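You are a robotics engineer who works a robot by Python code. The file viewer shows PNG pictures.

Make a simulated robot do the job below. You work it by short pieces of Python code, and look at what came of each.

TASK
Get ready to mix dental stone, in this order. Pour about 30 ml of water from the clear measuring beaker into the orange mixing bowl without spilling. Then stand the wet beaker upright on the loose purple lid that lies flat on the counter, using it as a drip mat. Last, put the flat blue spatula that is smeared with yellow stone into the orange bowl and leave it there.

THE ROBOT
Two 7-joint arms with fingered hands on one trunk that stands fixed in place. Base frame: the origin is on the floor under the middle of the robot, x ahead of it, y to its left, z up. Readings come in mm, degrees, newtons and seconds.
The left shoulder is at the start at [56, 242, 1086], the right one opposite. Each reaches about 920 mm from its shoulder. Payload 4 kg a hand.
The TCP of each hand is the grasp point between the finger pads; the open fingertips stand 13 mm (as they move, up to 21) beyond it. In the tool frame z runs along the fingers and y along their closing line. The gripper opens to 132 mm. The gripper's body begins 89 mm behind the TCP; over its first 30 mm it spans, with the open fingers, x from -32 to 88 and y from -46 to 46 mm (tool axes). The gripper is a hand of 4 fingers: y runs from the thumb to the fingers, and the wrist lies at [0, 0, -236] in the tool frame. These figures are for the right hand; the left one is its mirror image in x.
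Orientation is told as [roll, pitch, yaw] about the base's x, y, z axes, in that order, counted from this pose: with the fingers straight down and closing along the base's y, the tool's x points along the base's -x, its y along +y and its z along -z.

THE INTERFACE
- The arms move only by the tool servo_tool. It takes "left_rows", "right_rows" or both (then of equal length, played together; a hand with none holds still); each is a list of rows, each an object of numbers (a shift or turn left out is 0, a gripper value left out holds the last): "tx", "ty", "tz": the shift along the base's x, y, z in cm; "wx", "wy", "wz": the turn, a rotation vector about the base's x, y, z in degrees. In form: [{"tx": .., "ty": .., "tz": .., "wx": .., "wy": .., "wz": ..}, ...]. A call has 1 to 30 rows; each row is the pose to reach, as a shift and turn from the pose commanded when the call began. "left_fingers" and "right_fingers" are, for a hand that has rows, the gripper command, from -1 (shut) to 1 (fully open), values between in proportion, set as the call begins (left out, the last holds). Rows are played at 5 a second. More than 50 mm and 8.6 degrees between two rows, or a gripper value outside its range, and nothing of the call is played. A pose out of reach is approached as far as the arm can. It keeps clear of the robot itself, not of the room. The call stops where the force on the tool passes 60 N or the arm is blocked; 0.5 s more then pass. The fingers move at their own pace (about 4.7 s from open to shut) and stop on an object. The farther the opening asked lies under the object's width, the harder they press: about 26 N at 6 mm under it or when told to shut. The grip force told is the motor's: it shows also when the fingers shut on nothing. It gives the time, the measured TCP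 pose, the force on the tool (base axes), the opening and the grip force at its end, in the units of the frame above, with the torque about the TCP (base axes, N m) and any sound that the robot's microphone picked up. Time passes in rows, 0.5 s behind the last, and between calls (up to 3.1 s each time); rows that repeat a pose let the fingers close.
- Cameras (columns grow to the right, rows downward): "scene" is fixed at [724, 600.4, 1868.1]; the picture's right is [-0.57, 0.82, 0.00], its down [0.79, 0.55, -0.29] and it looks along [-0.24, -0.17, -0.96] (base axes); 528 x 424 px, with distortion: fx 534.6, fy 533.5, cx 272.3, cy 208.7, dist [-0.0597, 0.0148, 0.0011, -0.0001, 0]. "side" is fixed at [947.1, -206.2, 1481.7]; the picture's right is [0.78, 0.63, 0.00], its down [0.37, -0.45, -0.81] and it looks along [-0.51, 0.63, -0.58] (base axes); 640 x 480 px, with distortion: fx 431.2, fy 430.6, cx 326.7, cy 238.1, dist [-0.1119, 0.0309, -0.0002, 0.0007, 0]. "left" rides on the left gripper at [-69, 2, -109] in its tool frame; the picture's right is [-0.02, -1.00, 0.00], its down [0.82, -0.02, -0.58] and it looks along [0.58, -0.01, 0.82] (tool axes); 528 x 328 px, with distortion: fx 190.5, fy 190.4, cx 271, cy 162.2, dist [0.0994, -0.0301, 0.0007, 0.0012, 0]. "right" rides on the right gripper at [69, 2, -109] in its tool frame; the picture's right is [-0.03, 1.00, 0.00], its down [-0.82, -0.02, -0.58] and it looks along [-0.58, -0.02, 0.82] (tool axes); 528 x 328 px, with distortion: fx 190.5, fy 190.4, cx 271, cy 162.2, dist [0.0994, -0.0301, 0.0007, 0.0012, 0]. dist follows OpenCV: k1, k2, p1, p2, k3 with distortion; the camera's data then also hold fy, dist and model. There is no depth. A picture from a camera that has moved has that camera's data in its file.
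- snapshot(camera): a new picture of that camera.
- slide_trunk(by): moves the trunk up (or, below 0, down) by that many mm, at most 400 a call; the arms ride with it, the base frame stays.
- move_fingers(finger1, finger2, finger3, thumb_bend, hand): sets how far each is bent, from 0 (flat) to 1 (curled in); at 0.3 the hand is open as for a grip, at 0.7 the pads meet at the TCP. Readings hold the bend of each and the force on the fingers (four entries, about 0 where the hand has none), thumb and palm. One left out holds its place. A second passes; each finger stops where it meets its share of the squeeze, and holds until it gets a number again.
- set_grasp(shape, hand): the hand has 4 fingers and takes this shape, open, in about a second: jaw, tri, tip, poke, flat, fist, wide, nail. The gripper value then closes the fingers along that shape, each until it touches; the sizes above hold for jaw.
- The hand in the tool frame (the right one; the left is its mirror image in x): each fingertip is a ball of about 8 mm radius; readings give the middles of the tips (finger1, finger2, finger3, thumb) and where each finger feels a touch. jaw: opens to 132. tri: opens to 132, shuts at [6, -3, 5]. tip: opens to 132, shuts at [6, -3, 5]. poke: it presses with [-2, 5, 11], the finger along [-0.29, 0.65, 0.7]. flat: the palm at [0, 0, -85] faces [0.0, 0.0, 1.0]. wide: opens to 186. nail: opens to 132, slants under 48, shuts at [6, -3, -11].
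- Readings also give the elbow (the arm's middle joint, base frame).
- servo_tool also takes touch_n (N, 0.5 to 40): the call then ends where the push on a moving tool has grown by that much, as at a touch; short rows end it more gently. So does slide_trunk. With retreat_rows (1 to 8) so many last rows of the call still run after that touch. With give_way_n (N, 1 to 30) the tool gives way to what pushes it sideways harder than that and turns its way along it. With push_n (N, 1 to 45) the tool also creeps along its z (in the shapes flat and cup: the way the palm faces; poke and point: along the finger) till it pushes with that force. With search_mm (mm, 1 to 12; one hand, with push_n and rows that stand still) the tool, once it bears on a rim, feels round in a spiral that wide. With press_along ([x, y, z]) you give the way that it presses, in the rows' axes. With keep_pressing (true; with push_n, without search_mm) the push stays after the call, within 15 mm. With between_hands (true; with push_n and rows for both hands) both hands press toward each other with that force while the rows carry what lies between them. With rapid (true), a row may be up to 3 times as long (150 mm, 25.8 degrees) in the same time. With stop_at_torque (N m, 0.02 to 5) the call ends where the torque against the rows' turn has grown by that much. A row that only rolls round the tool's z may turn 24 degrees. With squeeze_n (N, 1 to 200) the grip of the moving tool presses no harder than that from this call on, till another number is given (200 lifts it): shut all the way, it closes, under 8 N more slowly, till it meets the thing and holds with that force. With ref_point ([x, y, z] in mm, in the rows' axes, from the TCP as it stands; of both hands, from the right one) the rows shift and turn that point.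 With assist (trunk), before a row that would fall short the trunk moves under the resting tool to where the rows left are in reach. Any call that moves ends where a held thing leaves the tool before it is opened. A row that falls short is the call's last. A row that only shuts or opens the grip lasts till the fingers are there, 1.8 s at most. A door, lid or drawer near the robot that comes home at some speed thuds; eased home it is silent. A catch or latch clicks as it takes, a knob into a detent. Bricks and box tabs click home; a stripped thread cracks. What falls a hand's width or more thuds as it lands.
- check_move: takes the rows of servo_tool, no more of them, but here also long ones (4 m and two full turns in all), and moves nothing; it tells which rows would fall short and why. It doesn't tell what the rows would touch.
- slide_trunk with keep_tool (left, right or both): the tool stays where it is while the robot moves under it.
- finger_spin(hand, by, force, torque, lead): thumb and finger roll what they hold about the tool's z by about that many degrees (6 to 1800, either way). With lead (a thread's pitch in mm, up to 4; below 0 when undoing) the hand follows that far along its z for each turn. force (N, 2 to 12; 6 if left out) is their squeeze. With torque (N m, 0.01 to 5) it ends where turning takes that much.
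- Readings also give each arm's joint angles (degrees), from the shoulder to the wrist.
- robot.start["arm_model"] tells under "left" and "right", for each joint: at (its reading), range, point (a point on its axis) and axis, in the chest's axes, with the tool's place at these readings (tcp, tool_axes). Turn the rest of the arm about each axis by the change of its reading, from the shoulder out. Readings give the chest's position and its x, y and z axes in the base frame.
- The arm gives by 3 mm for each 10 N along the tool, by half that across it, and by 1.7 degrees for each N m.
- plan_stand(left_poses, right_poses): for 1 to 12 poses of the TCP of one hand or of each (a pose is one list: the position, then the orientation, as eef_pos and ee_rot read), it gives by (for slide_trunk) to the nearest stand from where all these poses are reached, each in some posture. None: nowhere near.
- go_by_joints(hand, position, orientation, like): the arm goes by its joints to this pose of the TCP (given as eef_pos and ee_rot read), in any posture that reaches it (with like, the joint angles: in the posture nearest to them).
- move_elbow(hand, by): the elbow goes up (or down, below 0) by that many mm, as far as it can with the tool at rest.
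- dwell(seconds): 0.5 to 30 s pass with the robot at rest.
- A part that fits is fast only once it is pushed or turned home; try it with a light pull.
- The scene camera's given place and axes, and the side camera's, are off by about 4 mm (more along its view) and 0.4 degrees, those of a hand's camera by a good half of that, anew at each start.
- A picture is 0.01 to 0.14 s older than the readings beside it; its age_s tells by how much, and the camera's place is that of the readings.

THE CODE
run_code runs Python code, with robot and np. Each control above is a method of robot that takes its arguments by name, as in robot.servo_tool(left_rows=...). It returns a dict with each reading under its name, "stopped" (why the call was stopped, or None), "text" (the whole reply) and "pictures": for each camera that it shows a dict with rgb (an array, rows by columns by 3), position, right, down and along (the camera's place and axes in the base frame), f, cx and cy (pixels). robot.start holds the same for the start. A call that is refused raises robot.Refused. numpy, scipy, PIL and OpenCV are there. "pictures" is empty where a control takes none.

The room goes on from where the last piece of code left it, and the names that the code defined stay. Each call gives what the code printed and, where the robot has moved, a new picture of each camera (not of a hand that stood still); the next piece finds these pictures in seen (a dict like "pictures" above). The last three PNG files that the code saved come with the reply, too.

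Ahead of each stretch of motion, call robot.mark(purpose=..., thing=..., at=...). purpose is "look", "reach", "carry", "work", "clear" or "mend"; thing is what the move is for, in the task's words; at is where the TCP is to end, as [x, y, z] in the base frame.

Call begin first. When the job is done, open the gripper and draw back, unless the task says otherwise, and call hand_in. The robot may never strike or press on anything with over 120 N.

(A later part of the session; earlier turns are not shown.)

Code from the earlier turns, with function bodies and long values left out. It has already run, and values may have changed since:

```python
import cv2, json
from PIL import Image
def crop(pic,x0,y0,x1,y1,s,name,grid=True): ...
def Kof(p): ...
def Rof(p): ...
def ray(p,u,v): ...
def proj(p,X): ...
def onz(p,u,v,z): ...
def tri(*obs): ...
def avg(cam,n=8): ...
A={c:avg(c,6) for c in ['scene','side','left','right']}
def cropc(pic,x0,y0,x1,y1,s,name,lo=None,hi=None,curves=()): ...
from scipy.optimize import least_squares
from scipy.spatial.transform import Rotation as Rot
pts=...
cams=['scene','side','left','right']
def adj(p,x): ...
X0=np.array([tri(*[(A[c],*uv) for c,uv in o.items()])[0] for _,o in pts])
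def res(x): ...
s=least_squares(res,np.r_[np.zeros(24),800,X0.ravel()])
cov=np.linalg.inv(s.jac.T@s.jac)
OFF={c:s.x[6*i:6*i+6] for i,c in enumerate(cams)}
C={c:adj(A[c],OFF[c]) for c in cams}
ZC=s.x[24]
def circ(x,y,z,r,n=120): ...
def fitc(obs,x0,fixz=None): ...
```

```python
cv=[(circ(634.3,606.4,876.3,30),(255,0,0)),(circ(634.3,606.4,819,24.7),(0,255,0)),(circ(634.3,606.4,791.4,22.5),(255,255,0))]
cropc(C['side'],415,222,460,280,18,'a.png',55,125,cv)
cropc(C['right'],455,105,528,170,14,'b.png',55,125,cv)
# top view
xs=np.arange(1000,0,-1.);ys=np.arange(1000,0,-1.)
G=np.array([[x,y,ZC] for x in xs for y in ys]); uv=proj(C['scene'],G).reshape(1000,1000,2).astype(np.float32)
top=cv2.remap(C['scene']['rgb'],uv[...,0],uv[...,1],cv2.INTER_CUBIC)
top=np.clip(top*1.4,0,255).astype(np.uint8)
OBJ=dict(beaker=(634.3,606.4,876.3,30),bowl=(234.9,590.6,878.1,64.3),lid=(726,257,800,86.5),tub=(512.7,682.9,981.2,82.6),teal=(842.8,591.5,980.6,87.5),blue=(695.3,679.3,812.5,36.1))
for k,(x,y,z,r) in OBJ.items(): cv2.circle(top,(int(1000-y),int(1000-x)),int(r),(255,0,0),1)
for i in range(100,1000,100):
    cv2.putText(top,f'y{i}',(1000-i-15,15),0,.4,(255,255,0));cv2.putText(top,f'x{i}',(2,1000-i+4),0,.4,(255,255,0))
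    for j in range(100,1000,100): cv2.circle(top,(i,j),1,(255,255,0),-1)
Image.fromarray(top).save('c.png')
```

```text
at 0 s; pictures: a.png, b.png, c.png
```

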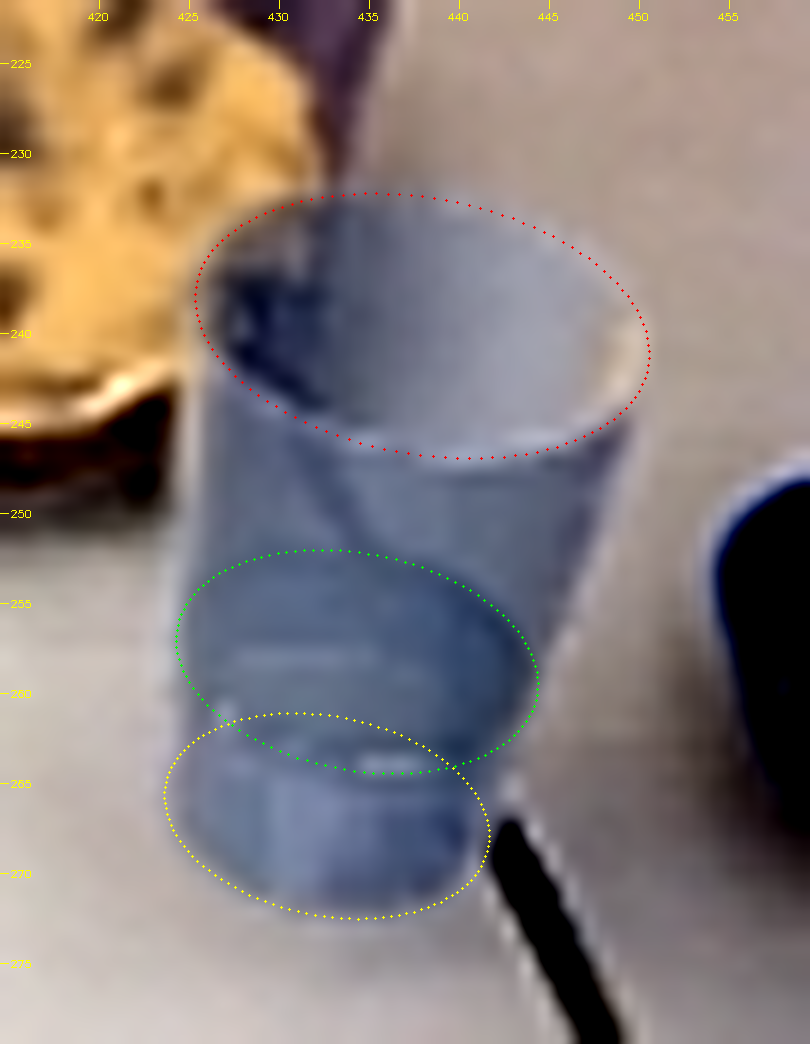

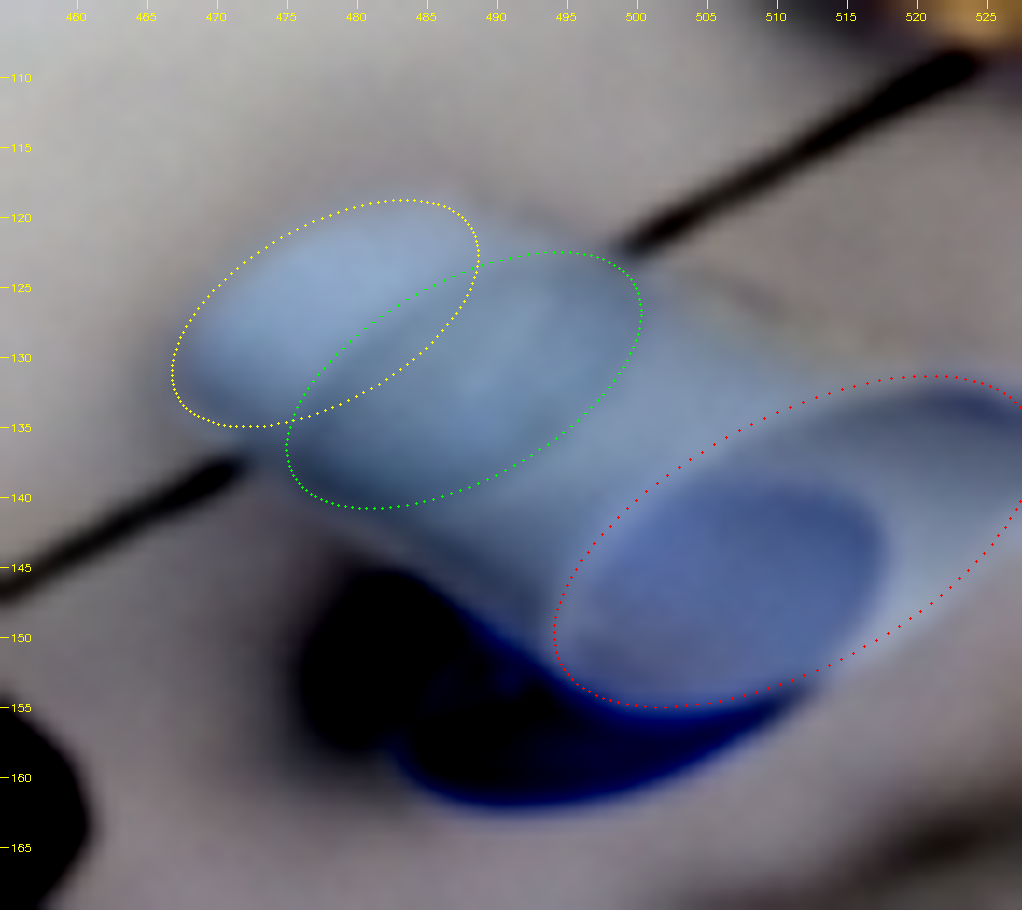

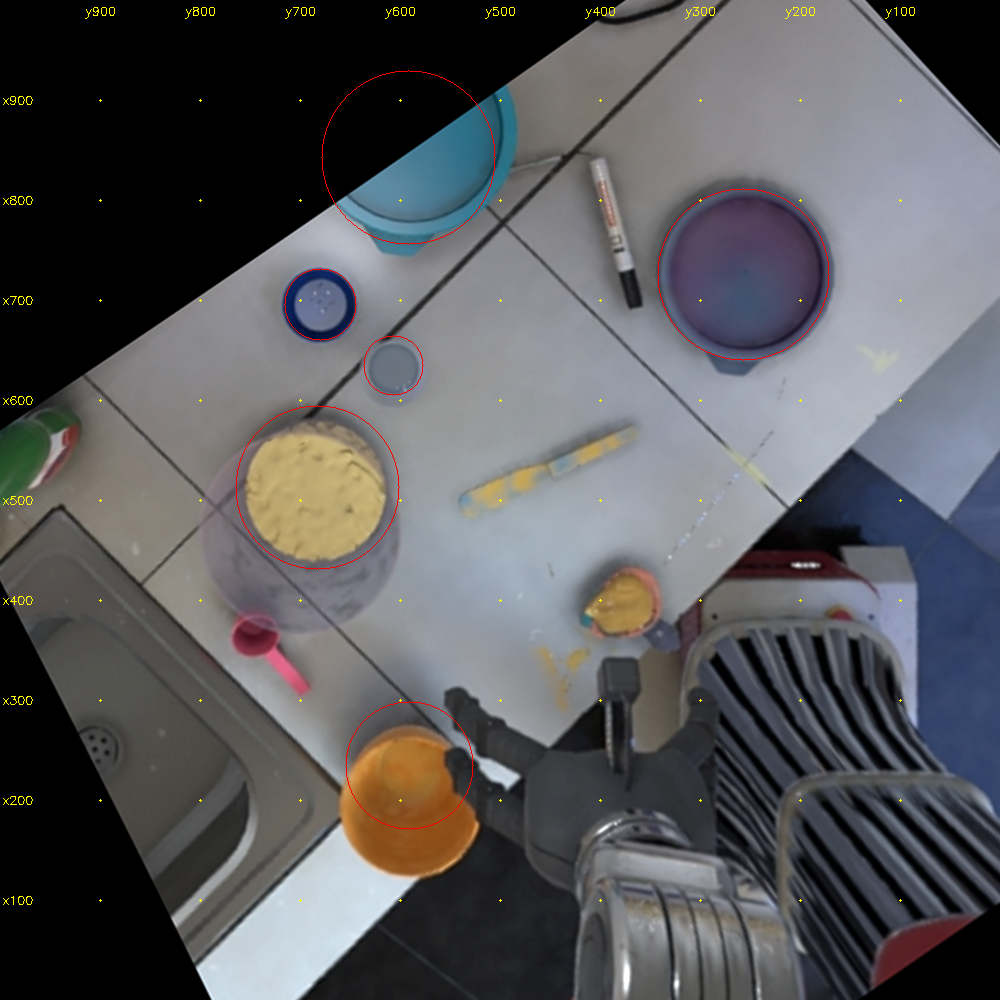

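```python
R0=np.diag([-1.,1,-1])
def Rrpy(r): return Rot.from_euler('xyz',r,degrees=True).as_matrix()@R0
def rpy(R): return Rot.from_matrix(R@R0).as_euler('xyz',degrees=True)
def Rside(psi,phi): return Rrpy([0,-(90-phi),psi])
def row(p,R,p0,Rs):
    d=(np.array(p)-p0)/10; w=np.degrees(Rot.from_matrix(R@Rs.T).as_rotvec())
    return dict(tx=float(d[0]),ty=float(d[1]),tz=float(d[2]),wx=float(w[0]),wy=float(w[1]),wz=float(w[2]))
cmd=[np.array(robot.start['left_eef_pos'],float),Rrpy(robot.start['left_ee_rot'])]
def chk(poses):
    r=robot.check_move(left_rows=[row(p,R,*cmd) for p,R in poses]); return r
def vol_left(tilt,r0=21,r1=28.5,H=82,dh=0):
    h=np.linspace(0,H,800); r=r0+(r1-r0)*h/H; t=np.radians(tilt)
    xc=r1-((H-h)*np.cos(t)+dh)/np.sin(t); q=np.clip(xc/r,-1,1)
    return np.trapezoid(r*r*(np.arccos(q)-q*np.sqrt(1-q*q)),h)/1000
print([(t,round(vol_left(t),1)) for t in range(50,86,2)])
B=np.array([634.3,606.4,836.])
def dirv(psi): return np.array([np.cos(np.radians(psi)),np.sin(np.radians(psi)),0])
for psi,psi2 in[(80,80),(80,100),(80,125)]:
    Rg=Rside(psi,27)
    bowl=np.array([235,590.6,0])
    poses=[(B-dirv(psi)*110+[0,0,90],Rg),(B,Rg),(B-dirv(psi)*90+[0,0,90],Rg),(np.array([420,490,930]),Rside((psi+psi2)/2,27)),
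      (bowl-dirv(psi2)*90+[0,0,935],Rside(psi2,45)),(bowl-dirv(psi2)*60+[0,0,925],Rside(psi2,80)),(bowl-dirv(psi2)*55+[0,0,925],Rside(psi2,105)),
      (bowl-dirv(psi2)*70+[0,0,935],Rside(psi2,60)),(np.array([450,450,930]),Rside(70,27)),(np.array([726,257,842]),Rside(35,27))]
    r=chk(poses); print(psi,psi2,r['text'])
print(r.keys())
```

```text
[(50, np.float64(84.8)), (52, np.float64(80.2)), (54, np.float64(75.3)), (56, np.float64(70.0)), (58, np.float64(64.3)), (60, np.float64(58.1)), (62, np.float64(51.8)), (64, np.float64(45.5)), (66, np.float64(39.4)), (68, np.float64(33.5)), (70, np.float64(27.8)), (72, np.float64(22.5)), (74, np.float64(17.5)), (76, np.float64(13.0)), (78, np.float64(8.9)), (80, np.float64(5.3)), (82, np.float64(2.4)), (84, np.float64(0.3))]
80 80 left hand would fall short: row 5, 6, 7, 8, 9 (row 5: joint 3, 6 at its end (1 is at the shoulder); short by 183.0 mm and 18.0 degrees; another posture of the arm reaches the last pose; with assist the robot looks for a place from which the rows are in reach)
left fingertips at the last pose, as now bent (base frame): [[693.0, 325.0, 857.0], [680.0, 315.0, 825.0], [765.0, 194.0, 825.0], [778.0, 203.0, 857.0]]
80 100 left hand would fall short: row 5, 6, 7, 8, 9 (row 5: joint 3, 6 at its end (1 is at the shoulder); short by 144.0 mm and 20.0 degrees; another posture of the arm reaches the last pose; with assist the robot looks for a place from which the rows are in reach)
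left fingertips at the last pose, as now bent (base frame): [[693.0, 325.0, 857.0], [680.0, 315.0, 825.0], [765.0, 194.0, 825.0], [778.0, 203.0, 857.0]]
80 125 left hand would fall short: row 5, 6, 7, 8, 9 (row 5: joint 3, 6 at its end (1 is at the shoulder); short by 102.0 mm and 24.0 degrees; another posture of the arm reaches the last pose; with assist the robot looks for a place from which the rows are in reach)
left fingertips at the last pose, as now bent (base frame): [[693.0, 325.0, 857.0], [680.0, 315.0, 825.0], [765.0, 194.0, 825.0], [778.0, 203.0, 857.0]]
dict_keys(['stopped', 'text', 'left hand would fall short', 'left fingertips at the last pose, as now bent (base frame)', 'pictures'])
at 0 s; pictures: scene, side
```

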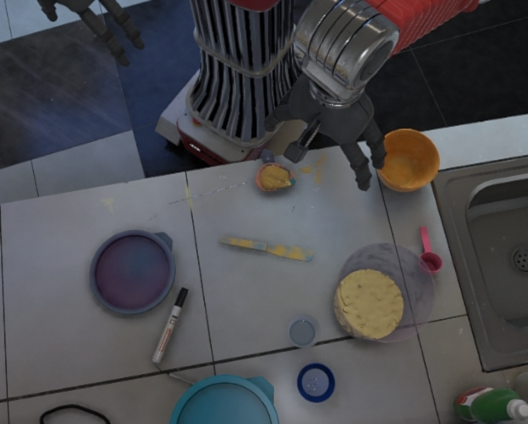

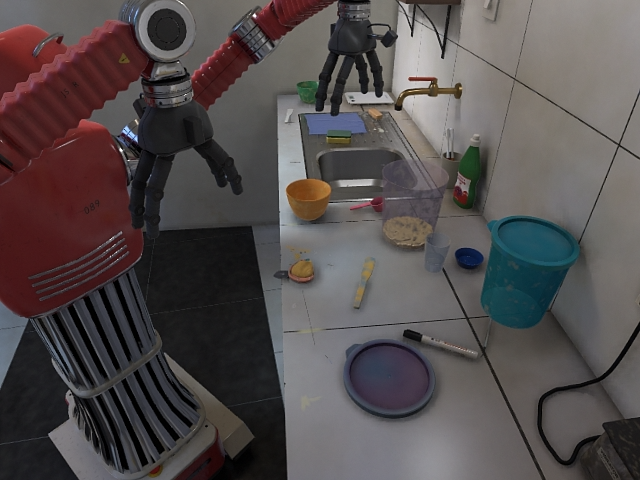

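```python
M=robot.start['arm_model']['left']
CH=[np.array(robot.start['chest position']),np.array(robot.start['chest axes'])]
q0=np.array(M['at']);LIM=np.array(M['range']);PT=np.array(M['point']);AX=np.array(M['axis']);AX/=np.linalg.norm(AX,axis=1)[:,None]
def rod(a,t):
    K=np.array([[0,-a[2],a[1]],[a[2],0,-a[0]],[-a[1],a[0],0]]);return np.eye(3)+np.sin(t)*K+(1-np.cos(t))*K@K
def fk(q,dz=0,ch=None):
    ch=ch or CH
    R=ch[1].T.copy();t=ch[0]+[0,0,dz];J=[];Ax=[]
    for i in range(7):
        J.append(R@PT[i]+t);Ax.append(R@AX[i]); Ri=rod(AX[i],np.radians(q[i]-q0[i])); t=t+R@(PT[i]-Ri@PT[i]);R=R@Ri
    return R@np.array(M['tcp'])+t,R@np.array(M['tool_axes']).T,np.array(J),np.array(Ax)
print(fk(q0)[0],fk(q0)[1].round(2),fk(q0)[2].round())
```

```text
[ 445.49143  487.63417 1214.20513] [[-1. -0.  0.]
 [-0.  1. -0.]
 [-0. -0. -1.]] [[  56.  170. 1087.]
 [  56.  242. 1087.]
 [  78.  326. 1147.]
 [ 157.  509. 1297.]
 [ 247.  521. 1356.]
 [ 445.  488. 1451.]
 [ 445.  488. 1396.]]
at 0 s; pictures: none, as the robot has not moved
```

```python
import time
def ik(p,R,qi,dz=0,it=60,ch=None):
    q=qi.astype(float).copy();mid=LIM.mean(1);half=(LIM[:,1]-LIM[:,0])/2
    for k in range(it):
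        t,Rc,J,Ax=fk(q,dz,ch)
        e=np.r_[(p-t)/300,Rot.from_matrix(R@Rc.T).as_rotvec()]
        Jm=np.r_[np.cross(Ax,t-J).T/300,Ax.T]
        Ji=Jm.T@np.linalg.inv(Jm@Jm.T+1e-4*np.eye(6))
        g=-((q-mid)/half)**7*(0.4 if k<it-8 else 0)
        dq=Ji@e+(np.eye(7)-Ji@Jm)@g
        dq*=min(1,0.2/np.abs(dq).max()) if np.abs(dq).max()>0 else 1
        q=np.clip(q+np.degrees(dq),LIM[:,0],LIM[:,1])
    t,Rc,J,Ax=fk(q,dz,ch)
    err=np.linalg.norm(p-t)+np.degrees(np.linalg.norm(Rot.from_matrix(R@Rc.T).as_rotvec()))*3
    return q,err,np.minimum(q-LIM[:,0],LIM[:,1]-q).min(),J
BOWL=np.array([234.9,590.6,878.])
def pourpose(psi2,beta,phi,tilt,lip,hl=40,rl=30):
    d=dirv(psi2+beta); ax=np.cross([0,0,1.],d); T=rod(ax,np.radians(tilt))
    return lip-T@(d*rl+[0,0,hl]),T@Rside(psi2,phi)
t0=time.time()
for dz in (0,150):
  for phi in (25,):
    qg,e,m,J=ik(B,Rside(78,phi),q0,dz,100);print('dz',dz,'grasp',qg.round(),round(e),round(m),J[3].round())
    for psi2 in (20,45,70,95,120):
      for beta in (-90,-45,0,45,90):
        q=qg;out=[]
        for tilt in (0,40,80):
            p,R=pourpose(psi2,beta,phi,tilt,BOWL-dirv(psi2+beta)*20+[0,0,105-tilt])
            q,e,m,J=ik(p,R,q,dz,40);out.append((round(e),round(m)))
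        if max(o[0] for o in out)<5: print(psi2,beta,out,q.round(),J[3].round(),J[5].round())
print(time.time()-t0)
```

```text
dz 0 grasp [ 100.   48. -121.   75. -143.   89.   30.] 0 21 [ 311.  489. 1082.]
dz 150 grasp [  83.   37. -122.   55. -143.   76.   39.] 0 21 [ 338.  435. 1142.]
1.673309087753296
at 0 s; pictures: none, as the robot has not moved
```

```python
rng=np.random.default_rng(0)
def sols(p,R,dz=0,n=10):
    o=[]
    for i in range(n):
        q,e,m,J=ik(p,R,rng.uniform(LIM[:,0],LIM[:,1])*.8,dz,70)
        if e<3 and not any(np.abs(q-a[0]).max()<25 for a in o): o.append((q,m,J))
    return sorted(o,key=lambda a:-a[1])
t0=time.time()
for dz in (0,200):
  print('dz',dz)
  for q,m,J in sols(B,Rside(75,25),dz,16): print('  grasp',q.round(),round(m),J[3].round())
  for psi2 in (-20,10,40,70):
    for beta,tilt in ((0,0),(-90,78),(0,78),(90,78)):
        p,R=pourpose(psi2,beta,25,tilt,BOWL-dirv(psi2+beta)*20+[0,0,105-tilt])
        print(psi2,beta,tilt,[(q.round().astype(int).tolist(),round(m),J[3].round().astype(int).tolist()) for q,m,J in sols(p,R,dz,8)[:2]])
print(time.time()-t0)
```

```text
dz 0
  grasp [ 48.  -0.  28.  78. -64. -65. 136.] 23 [303. 255. 833.]
  grasp [ 49.  -2.  30.  78. 114.  64. -45.] 21 [307. 247. 835.]
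  grasp [  98.   51. -116.   78.   33.  -88. -152.] 20 [ 299.  500. 1074.]
  grasp [ 101.   50. -121.   78. -145.   87.   29.] 19 [ 302.  497. 1083.]
-20 0 0 [([-37, 28, 93, 109, 117, -92, 36], 23, [-154, 436, 877]), ([-34, 28, 94, 109, -65, 94, -143], 21, [-145, 436, 869])]
-20 -90 78 [([-35, 18, 78, 115, -66, 52, 134], 29, [-160, 382, 843]), ([157, 55, 97, 115, 102, 108, 23], 7, [152, 549, 1236])]
-20 0 78 [([108, 7, 83, 119, -109, -79, -56], 25, [397, 317, 1153]), ([110, 7, 84, 119, 70, 77, 124], 25, [395, 315, 1162])]
-20 90 78 [([-38, 29, 75, 103, -40, 94, -86], 21, [-150, 440, 876]), ([14, 122, -94, 103, -137, -97, 4], 18, [37, 559, 1245])]
10 0 0 [([155, 42, 81, 135, -87, -104, -81], 9, [184, 502, 1292]), ([-31, 11, 97, 135, 95, -79, 62], 9, [-160, 342, 824])]
10 -90 78 [([19, 2, 101, 136, -118, 85, 146], 8, [120, 284, 740]), ([27, 129, -105, 136, 117, 82, -1], 8, [-16, 536, 1271])]
10 0 78 [([112, 6, 85, 121, -115, -80, -25], 23, [394, 309, 1172]), ([54, 131, -60, 121, -68, 85, -86], 16, [-86, 525, 1245])]
10 90 78 [([18, 127, -101, 124, -111, -85, -9], 20, [17, 542, 1272]), ([-24, 10, 82, 124, 116, -77, 114], 20, [-122, 332, 793])]
40 0 0 []
40 -90 78 []
40 0 78 [([116, 5, 88, 121, -119, -83, 7], 23, [388, 301, 1196]), ([152, 9, 107, 121, 31, 54, -145], 18, [266, 328, 1359])]
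40 90 78 [([23, 126, -100, 143, -77, -81, -30], 1, [2, 544, 1264]), ([-10, -6, 81, 143, 80, -65, 131], 1, [-49, 237, 748])]
70 0 0 []
70 -90 78 []
70 0 78 [([121, 4, 91, 122, -119, -84, 39], 22, [379, 295, 1225]), ([138, 5, 100, 122, 50, 70, -131], 22, [328, 304, 1306])]
70 90 78 []
dz 200
  grasp [ 43.   6.  24.  47. 105.  53.  -8.] 29 [ 281.  288. 1016.]
  grasp [  70.   36. -106.   47.   24.  -73. -145.] 27 [ 322.  424. 1138.]
  grasp [  77.   33. -123.   47. -144.   70.   41.] 20 [ 338.  414. 1158.]
  grasp [56. -7. 68. 47. 60. 35. -4.] 16 [ 326.  229. 1056.]
  grasp [  80.   -2.  133.   47.  134.  -31. -135.] 14 [ 386.  252. 1156.]
  grasp [ 46.   1.  36.  47. -86. -48. 171.] 1 [ 291.  268. 1022.]
  grasp [  64.   -8.   88.   47. -150.  -29. -172.] 0 [ 349.  221. 1087.]
-20 0 0 [([-11, 105, -87, 94, -109, -84, -86], 31, [78, 591, 1345]), ([142, 74, 111, 94, 78, 92, 92], 23, [115, 589, 1330])]
-20 -90 78 [([-9, 6, 80, 91, 101, -74, -73], 29, [-38, 311, 952]), ([-16, 93, -73, 91, 95, 91, 13], 24, [59, 596, 1271])]
-20 0 78 [([84, 7, 105, 116, -79, -75, -55], 28, [390, 315, 1193]), ([38, 115, -76, 116, -91, 55, -104], 28, [2, 574, 1397])]
-20 90 78 [([-36, 31, 49, 78, -43, 93, -119], 22, [-131, 443, 1062]), ([-9, 91, -75, 78, -134, -95, -4], 20, [56, 595, 1259])]
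10 0 0 [([-6, 106, -94, 119, 100, 84, 80], 25, [70, 590, 1353]), ([-27, -5, 77, 119, 89, -67, 29], 18, [-141, 242, 992])]
10 -90 78 [([-43, 8, 45, 110, 14, 10, 35], 23, [-200, 312, 1051]), ([-24, -6, 63, 110, 106, -26, -71], 17, [-122, 233, 980])]
10 0 78 [([39, 115, -77, 117, 96, -55, 102], 27, [-1, 575, 1395]), ([93, 9, 110, 117, 92, 70, 154], 18, [398, 326, 1244])]
10 90 78 [([-22, 3, 67, 100, 114, -79, 80], 26, [-111, 286, 977]), ([-1, 93, -88, 100, 76, 89, 160], 12, [55, 596, 1272])]
40 0 0 [([10, 100, -96, 138, -48, -93, -116], 6, [52, 595, 1320]), ([-45, -10, 49, 138, 29, -27, 93], 6, [-213, 204, 1058])]
40 -90 78 [([-30, -9, 43, 121, -66, -23, 98], 14, [-145, 207, 997]), ([-16, -20, 58, 121, -27, -8, 49], 3, [-69, 143, 970])]
40 0 78 [([92, 8, 110, 118, -89, -77, 4], 26, [399, 318, 1239]), ([59, 114, -89, 118, -83, 61, -50], 26, [-32, 578, 1359])]
40 90 78 [([-8, 89, -75, 116, -74, -93, -36], 22, [55, 595, 1253]), ([28, 89, -111, 116, -74, -93, -36], 22, [56, 595, 1253])]
70 0 0 [([-30, -11, 30, 142, -37, -56, 142], 2, [-140, 187, 996]), ([81, -19, 145, 142, 40, -67, -9], 2, [374, 142, 1164])]
70 -90 78 [([-25, 2, 23, 121, -71, -76, 100], 23, [-114, 265, 976]), ([-25, 1, 24, 121, 109, 74, -81], 23, [-112, 259, 975])]
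70 0 78 [([5, 121, -57, 118, 128, -32, 142], 26, [81, 557, 1447]), ([21, 117, -65, 118, -64, 40, -30], 26, [39, 569, 1422])]
70 90 78 [([-37, 7, 25, 122, -72, -29, -94], 22, [-171, 297, 1020]), ([1, 82, -69, 122, -46, -104, -50], 11, [57, 587, 1206])]
4.430819988250732
at 0 s; pictures: none, as the robot has not moved
```

```python
def cand(psi,phi,psi2,beta):
    Rg=Rside(psi,phi);d=dirv(psi2+beta)
    L=[(B-dirv(psi)*100+[0,0,90],Rg),(B,Rg),(B-dirv(psi)*80+[0,0,90],Rg)]
    L.append(pourpose((psi+psi2)/2,beta,phi,10,np.array([430,480,990.])+dirv((psi+psi2)/2+beta)*30))
    for tilt,z in((35,65),(60,35),(82,20)): L.append(pourpose(psi2,beta,phi,tilt,BOWL-d*20+[0,0,z]))
    return L
t0=time.time()
for phi in (30,45):
  for psi2 in (-20,20,60,100,140,175):
    for beta in (-90,-45,0,45,90):
        if time.time()-t0>100: break
        try:
            r=chk(cand(78,phi,psi2,beta)); print(phi,psi2,beta,r['text'].split('\n')[0][10:140])
        except robot.Refused as e: print(phi,psi2,beta,'ref',e)
print(time.time()-t0)
```

```text
30 -20 -90 would fall short: row 4, 5, 6, 7 (row 4: joint 4 at its end (1 is at the shoulder); short by 31.0 mm and 7.0 degrees; another post
30 -20 -45 would fall short: row 4, 5, 6 (row 4: joint 4 at its end (1 is at the shoulder); short by 23.0 mm and 5.0 degrees; the last pose i
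30 -20 0 would fall short: row 4, 5 (row 4: joint 4 at its end (1 is at the shoulder); short by 18.0 mm and 4.0 degrees; another posture of
30 -20 45 would fall short: row 4, 5 (row 4: joint 4 at its end (1 is at the shoulder); short by 24.0 mm and 6.0 degrees; another posture of
30 -20 90 would fall short: row 4, 5, 6 (row 4: joint 4 at its end (1 is at the shoulder); short by 33.0 mm and 9.0 degrees; another posture
30 20 -90 would fall short: row 4, 5, 6, 7 (row 4: joint 4 at its end (1 is at the shoulder); short by 10.0 mm and 1.0 degrees; another post
30 20 -45 would fall short: row 5, 6, 7 (row 5: joint 4 at its end (1 is at the shoulder); short by 291.0 mm and 38.0 degrees; the last pose
30 20 0 would fall short: row 5, 6 (row 5: joint 4 at its end (1 is at the shoulder); short by 275.0 mm and 38.0 degrees; another posture 
30 20 45 would fall short: row 4, 5, 6, 7 (row 4: joint 4 at its end (1 is at the shoulder); short by 12.0 mm and 2.0 degrees; another post
30 20 90 would fall short: row 4, 5, 6, 7 (row 4: joint 4 at its end (1 is at the shoulder); short by 20.0 mm and 3.0 degrees; another post
30 60 -90 would fall short: row 5, 6, 7 (row 5: joint 3, 6 at its end (1 is at the shoulder); short by 266.0 mm and 26.0 degrees; the last p
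30 60 -45 would fall short: row 5, 6, 7 (row 5: joint 3, 4, 6 at its end (1 is at the shoulder); short by 217.0 mm and 21.0 degrees; another
30 60 0 would fall short: row 5, 6 (row 5: joint 4, 6 at its end (1 is at the shoulder); short by 177.0 mm and 20.0 degrees; another postu
30 60 45 would fall short: row 5, 6, 7 (row 5: joint 4 at its end (1 is at the shoulder); short by 158.0 mm and 24.0 degrees; another postu
30 60 90 would fall short: row 5, 6, 7 (row 5: joint 4, 6 at its end (1 is at the shoulder); short by 145.0 mm and 26.0 degrees; the last p
30 100 -90 would fall short: row 5, 6, 7 (row 5: joint 3, 6 at its end (1 is at the shoulder); short by 255.0 mm and 28.0 degrees; another po
30 100 -45 would fall short: row 5, 6, 7 (row 5: joint 3, 6 at its end (1 is at the shoulder); short by 170.0 mm and 21.0 degrees; another po
30 100 0 would fall short: row 5, 6, 7 (row 5: joint 3, 6 at its end (1 is at the shoulder); short by 107.0 mm and 17.0 degrees; another po
30 100 45 would fall short: row 5, 6, 7 (row 5: joint 3, 6 at its end (1 is at the shoulder); short by 90.0 mm and 16.0 degrees; the last po
30 100 90 would fall short: row 5, 6, 7 (row 5: joint 3, 6 at its end (1 is at the shoulder); short by 149.0 mm and 24.0 degrees; the last p
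30 140 -90 would fall short: row 5, 6, 7 (row 5: joint 3, 6 at its end (1 is at the shoulder); short by 235.0 mm and 44.0 degrees; another po
30 140 -45 would fall short: row 5, 6, 7 (row 5: joint 3, 6 at its end (1 is at the shoulder); short by 122.0 mm and 27.0 degrees; another po
30 140 0 would fall short: row 5, 6, 7 (row 5: joint 3, 6 at its end (1 is at the shoulder); short by 68.0 mm and 18.0 degrees; another pos
30 140 45 would fall short: row 5, 6, 7 (row 5: joint 3, 6 at its end (1 is at the shoulder); short by 100.0 mm and 22.0 degrees; the last p
30 140 90 would fall short: row 5, 6, 7 (row 5: joint 3, 6 at its end (1 is at the shoulder); short by 201.0 mm and 36.0 degrees; another po
30 175 -90 would fall short: row 4, 5, 6, 7 (row 4: joint 3, 6 at its end (1 is at the shoulder); short by 25.0 mm and 6.0 degrees; another p
30 175 -45 would fall short: row 5, 6, 7 (row 5: joint 3, 6 at its end (1 is at the shoulder); short by 106.0 mm and 40.0 degrees; another po
30 175 0 would fall short: row 5, 6, 7 (row 5: joint 3, 6 at its end (1 is at the shoulder); short by 70.0 mm and 24.0 degrees; another pos
30 175 45 would fall short: row 5, 6, 7 (row 5: joint 6, 7 at its end (1 is at the shoulder); short by 60.0 mm and 84.0 degrees; another pos
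30 175 90 would fall short: row 5, 6, 7 (row 5: joint 6, 7 at its end (1 is at the shoulder); short by 76.0 mm and 87.0 degrees; another pos
45 -20 -90 would fall short: row 5 (row 5: joint 4 at its end (1 is at the shoulder); short by 218.0 mm and 51.0 degrees; another posture of 
45 -20 -45 would fall short: row 7 (row 7: joint 4 at its end (1 is at the shoulder); short by 5.0 mm and 13.0 degrees; the last pose is in r
45 -20 0 is in reach
45 -20 45 is in reach
45 -20 90 is in reach
45 20 -90 would fall short: row 5, 6, 7 (row 5: joint 4 at its end (1 is at the shoulder); short by 226.0 mm and 32.0 degrees; the last pose
45 20 -45 would fall short: row 5 (row 5: joint 4 at its end (1 is at the shoulder); short by 156.0 mm and 21.0 degrees; another posture of 
45 20 0 is in reach
45 20 45 is in reach
45 20 90 would fall short: row 5, 6, 7 (row 5: joint 4 at its end (1 is at the shoulder); short by 178.0 mm and 38.0 degrees; another postu
45 60 -90 would fall short: row 5, 6, 7 (row 5: joint 3, 6 at its end (1 is at the shoulder); short by 228.0 mm and 22.0 degrees; another po
45 60 -45 would fall short: row 5, 6, 7 (row 5: joint 3, 6 at its end (1 is at the shoulder); short by 201.0 mm and 20.0 degrees; another po
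45 60 0 is in reach
45 60 45 would fall short: row 5 (row 5: joint 4 at its end (1 is at the shoulder); short by 99.0 mm and 14.0 degrees; another posture of t
45 60 90 would fall short: row 5, 6, 7 (row 5: joint 4 at its end (1 is at the shoulder); short by 131.0 mm and 23.0 degrees; another postu
45 100 -90 would fall short: row 5, 6, 7 (row 5: joint 3, 6 at its end (1 is at the shoulder); short by 211.0 mm and 23.0 degrees; another po
45 100 -45 would fall short: row 5, 6, 7 (row 5: joint 3, 6 at its end (1 is at the shoulder); short by 151.0 mm and 19.0 degrees; another po
45 100 0 would fall short: row 5, 6, 7 (row 5: joint 6 at its end (1 is at the shoulder); short by 103.0 mm and 16.0 degrees; another postu
45 100 45 is in reach
45 100 90 would fall short: row 5, 6, 7 (row 5: joint 3, 6 at its end (1 is at the shoulder); short by 100.0 mm and 16.0 degrees; the last p
45 140 -90 would fall short: row 5, 6, 7 (row 5: joint 3, 6 at its end (1 is at the shoulder); short by 179.0 mm and 34.0 degrees; another po
45 140 -45 would fall short: row 5, 6, 7 (row 5: joint 3, 6 at its end (1 is at the shoulder); short by 100.0 mm and 22.0 degrees; another po
45 140 0 would fall short: row 5, 6, 7 (row 5: joint 3, 6 at its end (1 is at the shoulder); short by 69.0 mm and 18.0 degrees; another pos
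45 140 45 would fall short: row 5, 6, 7 (row 5: joint 3, 6 at its end (1 is at the shoulder); short by 83.0 mm and 19.0 degrees; the last po
45 140 90 would fall short: row 5, 6, 7 (row 5: joint 3, 6 at its end (1 is at the shoulder); short by 148.0 mm and 26.0 degrees; another po
45 175 -90 would fall short: row 5, 6, 7 (row 5: joint 3, 6 at its end (1 is at the shoulder); short by 152.0 mm and 47.0 degrees; the last p
45 175 -45 would fall short: row 5, 6, 7 (row 5: joint 3, 6 at its end (1 is at the shoulder); short by 66.0 mm and 25.0 degrees; another pos
45 175 0 would fall short: row 5, 6, 7 (row 5: joint 3, 6 at its end (1 is at the shoulder); short by 62.0 mm and 21.0 degrees; another pos
45 175 45 would fall short: row 5, 6, 7 (row 5: joint 6, 7 at its end (1 is at the shoulder); short by 60.0 mm and 83.0 degrees; another pos
45 175 90 would fall short: row 5, 6, 7 (row 5: joint 6, 7 at its end (1 is at the shoulder); short by 74.0 mm and 85.0 degrees; another pos
34.47373723983765
at 0 s; pictures: scene, side
```

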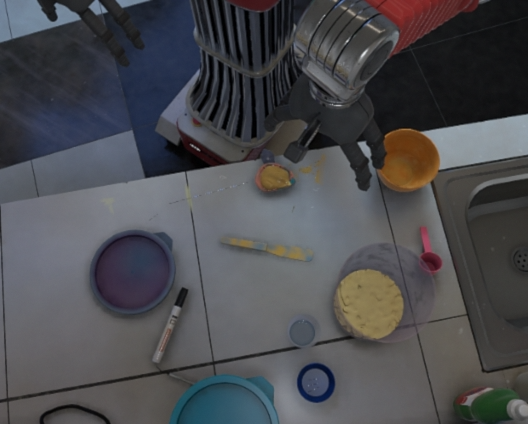

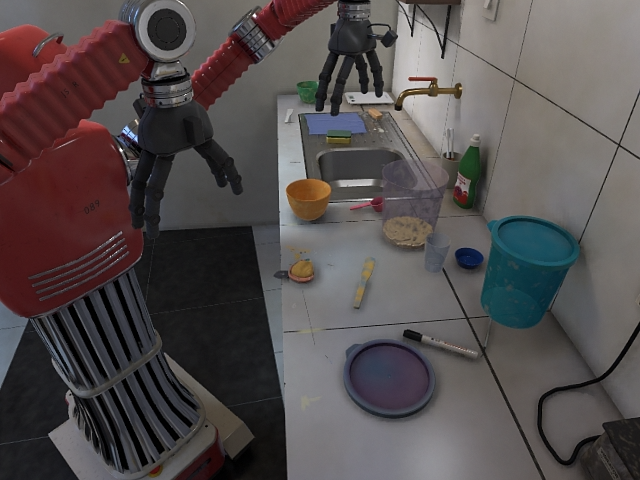

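```python
import warnings; warnings.filterwarnings('ignore')
I3=[np.zeros(3),np.eye(3)]
t_,Rz0,J0,A0=fk(np.zeros(7),0,I3); print(A0.round(2),J0.round(1))
S0=J0[1];W0=J0[5];E0=J0[3];A0=np.round(A0)
q4s=np.linspace(16,150,300);W4=np.array([E0+rod(A0[3],np.radians(a))@(W0-E0)-S0 for a in q4s]);D4=np.linalg.norm(W4,axis=1);print(D4[[0,20,40,-14,-1]])
def dec(Rs,a,b,c):
    # R = rot(a,q1) rot(b,q2) rot(c,q3), c = +-a
    F=np.array([np.cross(b,a),b,a]).T; sg=a@c
    e=Rot.from_matrix(F.T@Rs@F).as_euler('ZYZ',degrees=True)
    e2=np.c_[e[:,0]+180,-e[:,1],e[:,2]+180]
    o=np.stack([e,e2]);o[...,2]*=sg; return (o+180)%360-180
def allik(p,R,dz=0,n=90,ch=None):
    ch=ch or CH
    Rc=ch[1]@R; w=ch[1]@(p-236*R[:,2]-ch[0]-[0,0,dz])-S0; d=np.linalg.norm(w)
    if d>D4.max() or d<D4.min(): return np.zeros((0,7)),np.zeros((0,3))
    k=np.argmax(D4); q4=np.interp(-d,-D4[k:],q4s[k:]); R4=rod(A0[3],np.radians(q4)); w0=E0+R4@(W0-E0)-S0
    Ra=Rot.align_vectors([w],[w0])[0].as_matrix()
    Rs=Rot.from_rotvec(np.outer(np.linspace(0,2*np.pi,n,endpoint=False),w/d)).as_matrix()@Ra
    sh=dec(Rs,*A0[:3]); wr=dec(np.transpose(Rs@R4,(0,2,1))@Rc@Rz0.T,*A0[4:])
    El=(Rs@(E0-S0)+S0)@ch[1]+ch[0]+[0,0,dz]
    return np.concatenate([np.c_[s,np.full(n,q4),w_] for s in sh for w_ in wr]),np.tile(El,(4,1))
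Q,El=allik(B,Rside(78,30));print(fk(Q[5])[0],fk(Q[300])[0],rpy(fk(Q[300])[1]))
def dense(L,n=5):
    o=[L[0]]
    for (p,R),(p2,R2) in zip(L,L[1:]):
        w=Rot.from_matrix(R2@R.T).as_rotvec()
        for s in np.arange(1,n+1)/n: o.append((p+(p2-p)*s,Rot.from_rotvec(w*s).as_matrix()@R))
    return o
def dp(L,dz,mm=8,sel=None):
    cost=None;hist=[]
    for p,R in L:
        Q,El=allik(p,R,dz); 
        if len(Q)==0: return None
        m=np.minimum(Q-LIM[:,0],LIM[:,1]-Q).min(1)
        ok=(m>mm)&((El[:,2]>900)|(El[:,0]+El[:,1]<560))&((El[:,1]>260)|(El[:,0]>260))
        if cost is None and sel is not None: ok&=sel(Q)
        Q,El,m=Q[ok],El[ok],m[ok]
        if len(Q)==0: return None
        c=np.clip(25-m,0,None)**2*.5
        if cost is None: cost=c;hist.append((Q,El,m,None))
        else:
            D=((Q[:,None]-hist[-1][0][None])**2*[1,1,1,1,.5,.5,.3]).sum(2)+cost[None];b=D.argmin(1);cost=D.min(1)+c;hist.append((Q,El,m,b))
    i=cost.argmin();tot=cost[i];path=[]
    for Q,El,m,b in hist[::-1]:
        path.append((Q[i],El[i],m[i])); i=b[i] if b is not None else 0
    return tot,path[::-1]
out=[]
for dz in (0,100,180):
 for phi in (20,30,40):
  for psi2 in (-20,20,60,90,120,150,175):
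    for beta in (-90,-45,0,45,90):
        r=dp(dense(cand(78,phi,psi2,beta)[1:]),dz)
        if r: out.append((r[0],dz,phi,psi2,beta,r[1]))
out.sort(key=lambda a:a[0])
f=lambda a:np.round(a).astype(int).tolist()
for dz in (0,100,180):
  for o in [o for o in out if o[1]==dz][:10]: print(round(o[0]),o[1:5],'m',round(min(a[2] for a in o[5])),f(o[5][0][0]),f(o[5][0][1]),'->',f(o[5][-1][0]),f(o[5][-1][1]))
```

```text
[[ 0. -1. -0.]
 [ 1.  0.  0.]
 [-0. -0.  1.]
 [-0. -1. -0.]
 [-0. -0.  1.]
 [ 0. -1. -0.]
 [-0. -0.  1.]] [[  18.8  170.3    1.4]
 [  18.8  242.3    1.4]
 [  18.9  242.3 -104.6]
 [  49.9  242.3 -352.2]
 [  19.1  242.3 -456.6]
 [  19.3  242.4 -678.5]
 [  19.3  242.4 -733.6]]
[681.95566552 677.27374204 668.45701271 269.19921538 237.15176967]
[452.04513792 681.61859635 661.91490264] [-484.94441497 -144.57285447  788.0757469 ] [-22.62442806  19.89863546 -47.13099532]
756 (0, 40, 150, 0) m 17 [-15, 123, 0, 74, -117, 73, 27] [313, 479, 1145] -> [8, 95, 0, 118, -63, 66, 46] [-135, 539, 1117]
986 (0, 40, 120, 0) m 14 [-15, 123, 0, 74, -117, 73, 27] [313, 479, 1145] -> [10, 94, 0, 112, -56, 82, 18] [-111, 554, 1104]
995 (0, 40, 175, 0) m 14 [-15, 123, 0, 74, -117, 73, 27] [313, 479, 1145] -> [14, 94, 0, 124, -81, 64, 78] [-146, 533, 1087]
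1094 (0, 30, 150, 0) m 11 [-17, 122, 0, 75, -129, 80, 33] [321, 475, 1125] -> [10, 98, 0, 119, -70, 74, 55] [-110, 553, 1126]
1185 (0, 40, 120, -45) m 15 [-15, 123, 0, 74, -117, 73, 27] [313, 479, 1145] -> [-37, 119, 0, 97, -37, 100, -12] [123, 543, 1262]
1192 (0, 40, 150, -45) m 14 [-15, 123, 0, 74, -117, 73, 27] [313, 479, 1145] -> [-43, 115, 0, 88, -20, 97, 1] [108, 551, 1254]
1210 (0, 40, 175, -45) m 13 [-15, 123, 0, 74, -117, 73, 27] [313, 479, 1145] -> [-22, 102, 0, 87, -23, 94, 29] [21, 579, 1190]
1351 (0, 30, 120, 0) m 13 [-17, 122, 0, 75, -129, 80, 33] [321, 475, 1125] -> [9, 98, 0, 117, -62, 82, 25] [-100, 557, 1129]
1387 (0, 30, 175, 0) m 11 [-17, 122, 0, 75, 51, -80, -147] [321, 475, 1125] -> [-1, 102, 0, 121, 107, -60, -100] [-111, 541, 1179]
1458 (0, 30, 120, -45) m 13 [-17, 122, 0, 75, -129, 80, 33] [321, 475, 1125] -> [-35, 123, 0, 103, -44, 96, -9] [126, 532, 1279]
751 (100, 40, 150, 0) m 21 [-24, 122, 0, 65, -122, 68, 32] [332, 464, 1178] -> [-1, 83, 0, 118, -72, 56, 42] [-131, 543, 1181]
884 (100, 40, 175, 0) m 19 [-24, 122, 0, 65, -122, 68, 32] [332, 464, 1178] -> [4, 81, 0, 123, -91, 54, 76] [-146, 532, 1155]
899 (100, 40, 150, -45) m 20 [-24, 122, 0, 65, -122, 68, 32] [332, 464, 1178] -> [-32, 102, 0, 85, -35, 94, 9] [88, 589, 1253]
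914 (100, 40, 175, -45) m 18 [-24, 122, 0, 65, -122, 68, 32] [332, 464, 1178] -> [-16, 89, 0, 83, -38, 92, 31] [16, 594, 1196]
943 (100, 30, 150, 0) m 17 [-25, 121, 0, 65, 47, -75, -142] [338, 455, 1155] -> [-3, 88, 0, 119, 102, -60, -127] [-104, 557, 1206]
971 (100, 40, 120, -45) m 19 [-24, 122, 0, 65, -122, 68, 32] [332, 464, 1178] -> [-35, 109, 0, 93, -47, 96, -6] [128, 577, 1278]
1120 (100, 30, 175, 0) m 16 [-25, 121, 0, 65, -133, 75, 38] [338, 455, 1155] -> [-6, 89, 0, 122, -88, 54, 83] [-105, 556, 1223]
1130 (100, 30, 150, -45) m 14 [-25, 121, 0, 65, -133, 75, 38] [338, 455, 1155] -> [-34, 107, 0, 88, -39, 92, 10] [114, 580, 1276]
1162 (100, 40, 120, 0) m 13 [-24, 122, 0, 65, -122, 68, 32] [332, 464, 1178] -> [3, 83, 0, 112, -65, 74, 13] [-109, 555, 1164]
1190 (100, 30, 120, -45) m 16 [-25, 121, 0, 65, -133, 75, 38] [338, 455, 1155] -> [-33, 112, 0, 100, -54, 93, -2] [134, 571, 1295]
874 (180, 40, 150, 0) m 23 [-30, 122, 0, 53, -123, 62, 33] [343, 438, 1195] -> [-7, 74, 0, 113, -78, 49, 39] [-120, 547, 1226]
906 (180, 40, 175, -45) m 21 [-30, 122, 0, 53, -123, 62, 33] [343, 438, 1195] -> [-13, 78, 0, 77, -49, 93, 30] [22, 589, 1203]
910 (180, 40, 150, -45) m 21 [-30, 122, 0, 53, -123, 62, 33] [343, 438, 1195] -> [-29, 92, 0, 78, -45, 94, 10] [88, 595, 1256]
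928 (180, 40, 175, 0) m 22 [-30, 122, 0, 53, -123, 62, 33] [343, 438, 1195] -> [-11, 74, 0, 119, -97, 39, 76] [-128, 544, 1240]
966 (180, 30, 150, 0) m 19 [-33, 125, 0, 50, -131, 67, 40] [350, 419, 1175] -> [-10, 79, 0, 116, -86, 53, 52] [-93, 563, 1249]
983 (180, 40, 120, -45) m 23 [-30, 122, 0, 53, -123, 62, 33] [343, 438, 1195] -> [-39, 104, 0, 87, -52, 91, -7] [145, 584, 1299]
1063 (180, 30, 150, -45) m 17 [-33, 125, 0, 50, -131, 67, 40] [350, 419, 1175] -> [-31, 97, 0, 82, -49, 91, 13] [112, 592, 1278]
1091 (180, 30, 175, 0) m 18 [-33, 125, 0, 50, 49, -67, -140] [350, 419, 1175] -> [-24, 86, 0, 118, 87, -36, -94] [-66, 571, 1316]
1121 (180, 30, 120, -45) m 17 [-33, 125, 0, 50, -131, 67, 40] [350, 419, 1175] -> [-35, 104, 0, 94, -62, 91, 0] [142, 584, 1304]
1124 (180, 30, 175, -45) m 16 [-33, 125, 0, 50, -131, 67, 40] [350, 419, 1175] -> [-20, 85, 0, 77, -48, 92, 29] [57, 595, 1234]
at 0 s; pictures: none, as the robot has not moved
```

```python
def dec(Rs,a,b,c):
    if abs(a@c)<.5:
        e=Rot.from_matrix(Rs).as_euler('YXZ',degrees=True); e2=np.c_[e[:,0]+180,180-e[:,1],e[:,2]+180]
        o=np.stack([e,e2]);o[...,0]*=-1
    else:
        e=Rot.from_matrix(Rs).as_euler('ZYZ',degrees=True); e2=np.c_[e[:,0]+180,-e[:,1],e[:,2]+180]
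        o=np.stack([e,e2]);o[...,1]*=-1
    return (o+180)%360-180
Q,El=allik(B,Rside(78,30));print(fk(Q[5])[0],fk(Q[300])[0],rpy(fk(Q[300])[1]))
out=[]
for dz in (-80,0,100,180):
 for phi in (20,30,40):
  for psi2 in (-20,20,60,90,120,150,175):
    for beta in (-90,-45,0,45,90):
        r=dp(dense(cand(78,phi,psi2,beta)[1:]),dz)
        if r: out.append((r[0],dz,phi,psi2,beta,r[1]))
out.sort(key=lambda a:a[0])
for dz in (-80,0,100,180):
  for o in [o for o in out if o[1]==dz][:12]: print(round(o[0]),o[1:5],'m',round(min(a[2] for a in o[5])),f(o[5][0][0]),f(o[5][0][1]),'->',f(o[5][-1][0]),f(o[5][-1][1]))
```

```text
[634.57663655 606.78147727 835.87455393] [634.70021032 607.04361989 836.55502606] [ -0.14168652 -60.034816    78.08562675]
2070 (-80, 20, 150, -90) m 10 [57, -7, 35, 80, -78, -61, 131] [338, 218, 793] -> [54, -6, 53, 106, -140, -99, 65] [323, 231, 773]
2222 (-80, 20, 120, 90) m 10 [57, -7, 35, 80, 102, 61, -49] [338, 218, 793] -> [24, 1, 31, 134, 105, 76, 20] [179, 261, 674]
2548 (-80, 20, 175, 45) m 8 [57, -7, 35, 80, 102, 61, -49] [338, 218, 793] -> [78, -9, 57, 124, 90, 80, 10] [394, 209, 903]
2625 (-80, 20, 150, 0) m 8 [57, -7, 35, 80, 102, 61, -49] [338, 218, 793] -> [124, 1, 82, 115, 70, 95, -57] [371, 280, 1166]
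2650 (-80, 30, 120, -90) m 10 [69, -13, 52, 79, -83, -58, 122] [372, 185, 854] -> [40, -6, 43, 121, -121, -89, 51] [265, 226, 720]
3174 (-80, 20, 150, -45) m 8 [57, -7, 35, 80, 102, 61, -49] [338, 218, 793] -> [123, 5, 101, 93, 27, 102, -66] [374, 304, 1151]
3242 (-80, 40, 120, 0) m 11 [-55, 133, 41, 76, -115, 79, 20] [294, 488, 1100] -> [78, 125, -63, 109, -46, 86, 19] [-107, 548, 1081]
3351 (-80, 40, 150, 0) m 10 [-55, 133, 41, 76, -115, 79, 20] [294, 488, 1100] -> [83, 128, -65, 115, -55, 73, 48] [-131, 536, 1072]
3539 (-80, 30, 120, 0) m 9 [-57, 134, 39, 79, -124, 83, 28] [304, 480, 1093] -> [71, 125, -55, 113, -51, 86, 24] [-97, 546, 1105]
3754 (-80, 40, 120, -45) m 9 [-55, 133, 41, 76, -115, 79, 20] [294, 488, 1100] -> [0, 134, -31, 96, -31, 106, -17] [117, 508, 1234]
3899 (-80, 40, 150, 90) m 8 [-55, 133, 41, 76, -115, 79, 20] [294, 488, 1100] -> [-18, 139, -18, 129, -111, 106, 156] [196, 482, 1228]
3965 (-80, 40, 90, 0) m 9 [-55, 133, 41, 76, -115, 79, 20] [294, 488, 1100] -> [60, 125, -55, 105, -39, 94, -14] [-75, 546, 1132]
1172 (0, 20, 150, 90) m 12 [48, 0, 26, 75, 108, 64, -36] [302, 254, 831] -> [31, 1, 38, 107, 80, 87, 47] [214, 268, 770]
1517 (0, 30, 150, 90) m 10 [56, -6, 39, 75, 108, 63, -48] [334, 224, 866] -> [25, 0, 36, 116, 89, 82, 43] [183, 260, 756]
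2124 (0, 20, 175, 90) m 10 [48, 0, 26, 75, 108, 64, -36] [302, 254, 831] -> [65, -5, 76, 89, 38, 78, 73] [358, 244, 900]
2130 (0, 40, 150, 90) m 9 [64, -8, 49, 74, 108, 65, -56] [361, 217, 906] -> [17, 3, 33, 124, 101, 82, 39] [137, 275, 743]
2187 (0, 20, 175, 45) m 8 [48, 0, 26, 75, 108, 64, -36] [302, 254, 831] -> [64, -10, 59, 126, 101, 82, 17] [357, 205, 902]
2387 (0, 20, 150, -90) m 9 [48, 0, 26, 75, -72, -64, 144] [302, 254, 831] -> [48, -9, 58, 101, -134, -102, 75] [297, 215, 828]
2485 (0, 20, 150, 0) m 8 [48, 0, 26, 75, 108, 64, -36] [302, 254, 831] -> [111, 3, 86, 119, 83, 97, -62] [398, 292, 1169]
2666 (0, 40, 120, -90) m 8 [64, -8, 49, 74, -72, -65, 124] [361, 217, 906] -> [41, -8, 53, 110, -123, -96, 66] [265, 215, 801]
2674 (0, 30, 175, 90) m 8 [56, -6, 39, 75, 108, 63, -48] [334, 224, 866] -> [65, -11, 77, 98, 40, 66, 71] [356, 204, 901]
2720 (0, 20, 120, -45) m 9 [48, 0, 26, 75, -72, -64, 144] [302, 254, 831] -> [82, -7, 74, 109, -124, -100, 67] [399, 230, 996]
2874 (0, 20, 120, 0) m 8 [48, 0, 26, 75, 108, 64, -36] [302, 254, 831] -> [112, 3, 86, 121, 76, 97, -94] [397, 290, 1172]
24308 (0, 30, 120, -90) m 8 [56, -6, 39, 75, 108, 63, -48] [334, 224, 866] -> [115, -9, 135, 117, -27, 59, -31] [400, 209, 1170]
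1701 (100, 30, 175, 90) m 8 [44, 9, 16, 65, 125, 70, -26] [283, 303, 920] -> [35, 1, 50, 88, 73, 93, 68] [232, 269, 879]
1713 (100, 40, 175, 90) m 8 [47, 9, 20, 65, 134, 75, -34] [297, 309, 935] -> [25, 1, 42, 98, 83, 92, 63] [181, 268, 856]
1795 (100, 20, 175, 90) m 10 [41, 9, 13, 62, 115, 67, -16] [272, 302, 912] -> [50, -1, 68, 78, 54, 90, 78] [300, 266, 930]
2164 (100, 20, 175, 45) m 8 [41, 9, 13, 62, 115, 67, -16] [272, 302, 912] -> [42, -8, 55, 123, 116, 88, 33] [266, 215, 902]
2670 (100, 40, 150, 0) m 10 [97, 45, -126, 65, -127, 71, 29] [322, 475, 1162] -> [133, 134, -112, 118, -87, 81, 47] [-121, 518, 1051]
26925 (100, 40, 175, 0) m 10 [97, 45, -126, 65, -127, 71, 29] [322, 475, 1162] -> [56, 128, -84, 123, -68, 22, 67] [-83, 540, 1318]
32867 (100, 40, 120, 0) m 8 [97, 45, -126, 65, -127, 71, 29] [322, 475, 1162] -> [55, 122, -81, 112, -39, 52, -6] [-58, 558, 1300]
40107 (100, 40, 120, -45) m 8 [79, 49, -93, 65, -145, 81, 19] [296, 490, 1104] -> [-22, 118, -21, 93, -40, 90, -13] [160, 559, 1308]
42846 (100, 40, 175, -45) m 8 [97, 45, -126, 65, -127, 71, 29] [322, 475, 1162] -> [-6, 113, -44, 83, -7, 82, 6] [108, 575, 1298]
48411 (100, 40, 150, 90) m 8 [89, 48, -110, 65, 44, -76, -156] [309, 485, 1134] -> [-58, 131, 1, 114, 65, -105, -7] [282, 507, 1254]
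48493 (100, 40, 150, -45) m 9 [83, 49, -98, 65, -142, 79, 21] [300, 489, 1114] -> [-7, 108, -30, 85, -29, 91, 4] [108, 582, 1274]
49861 (100, 40, 175, 45) m 9 [89, 48, -110, 65, 44, -76, -156] [309, 485, 1134] -> [1, 117, -39, 135, 38, -79, -5] [97, 565, 1326]
1268 (180, 20, 120, 90) m 10 [43, 15, -4, 44, 123, 67, 3] [277, 334, 1005] -> [-1, 3, 22, 106, 101, 80, 73] [27, 271, 914]
1405 (180, 30, 120, 90) m 9 [43, 16, 1, 50, 134, 68, -8] [275, 339, 1005] -> [-7, 1, 24, 113, 105, 70, 72] [-12, 263, 919]
1480 (180, 20, 90, 90) m 17 [43, 15, -4, 44, 123, 67, 3] [277, 334, 1005] -> [-24, 10, 16, 120, 110, 62, 80] [-103, 313, 958]
1771 (180, 20, 90, -90) m 13 [43, 15, -4, 44, 123, 67, 3] [277, 334, 1005] -> [-16, 2, 21, 117, 102, 92, -88] [-59, 264, 932]
2173 (180, 40, 175, 0) m 15 [84, 40, -122, 53, -130, 65, 30] [334, 446, 1183] -> [80, 121, -108, 119, -91, 25, 78] [-95, 560, 1307]
2190 (180, 30, 90, 90) m 12 [43, 16, 1, 50, 134, 68, -8] [275, 339, 1005] -> [-29, 7, 22, 123, 113, 46, 80] [-132, 297, 971]
2360 (180, 30, 90, -90) m 10 [43, 16, 1, 50, 134, 68, -8] [275, 339, 1005] -> [-8, 1, 24, 113, 100, 99, -91] [-15, 262, 920]
2406 (180, 30, 175, 45) m 10 [44, 10, 15, 50, 121, 63, -13] [283, 308, 1002] -> [10, 2, 41, 123, 143, 93, 60] [90, 273, 915]
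2450 (180, 40, 120, 0) m 11 [83, 40, -117, 53, -133, 67, 29] [329, 449, 1176] -> [127, 127, -124, 108, -78, 78, 12] [-104, 538, 1157]
2618 (180, 40, 175, 45) m 8 [46, 10, 19, 53, 132, 66, -24] [291, 314, 1011] -> [1, 2, 41, 128, 152, 85, 64] [36, 273, 914]
2732 (180, 20, 175, 45) m 9 [45, 6, 22, 44, 99, 57, -1] [289, 288, 1003] -> [20, 0, 44, 117, 132, 97, 55] [150, 263, 925]
2777 (180, 30, 120, 0) m 11 [81, 36, -124, 50, -137, 70, 38] [341, 427, 1164] -> [132, 128, -125, 113, -91, 83, 21] [-97, 537, 1143]
at 0 s; pictures: none, as the robot has not moved
```

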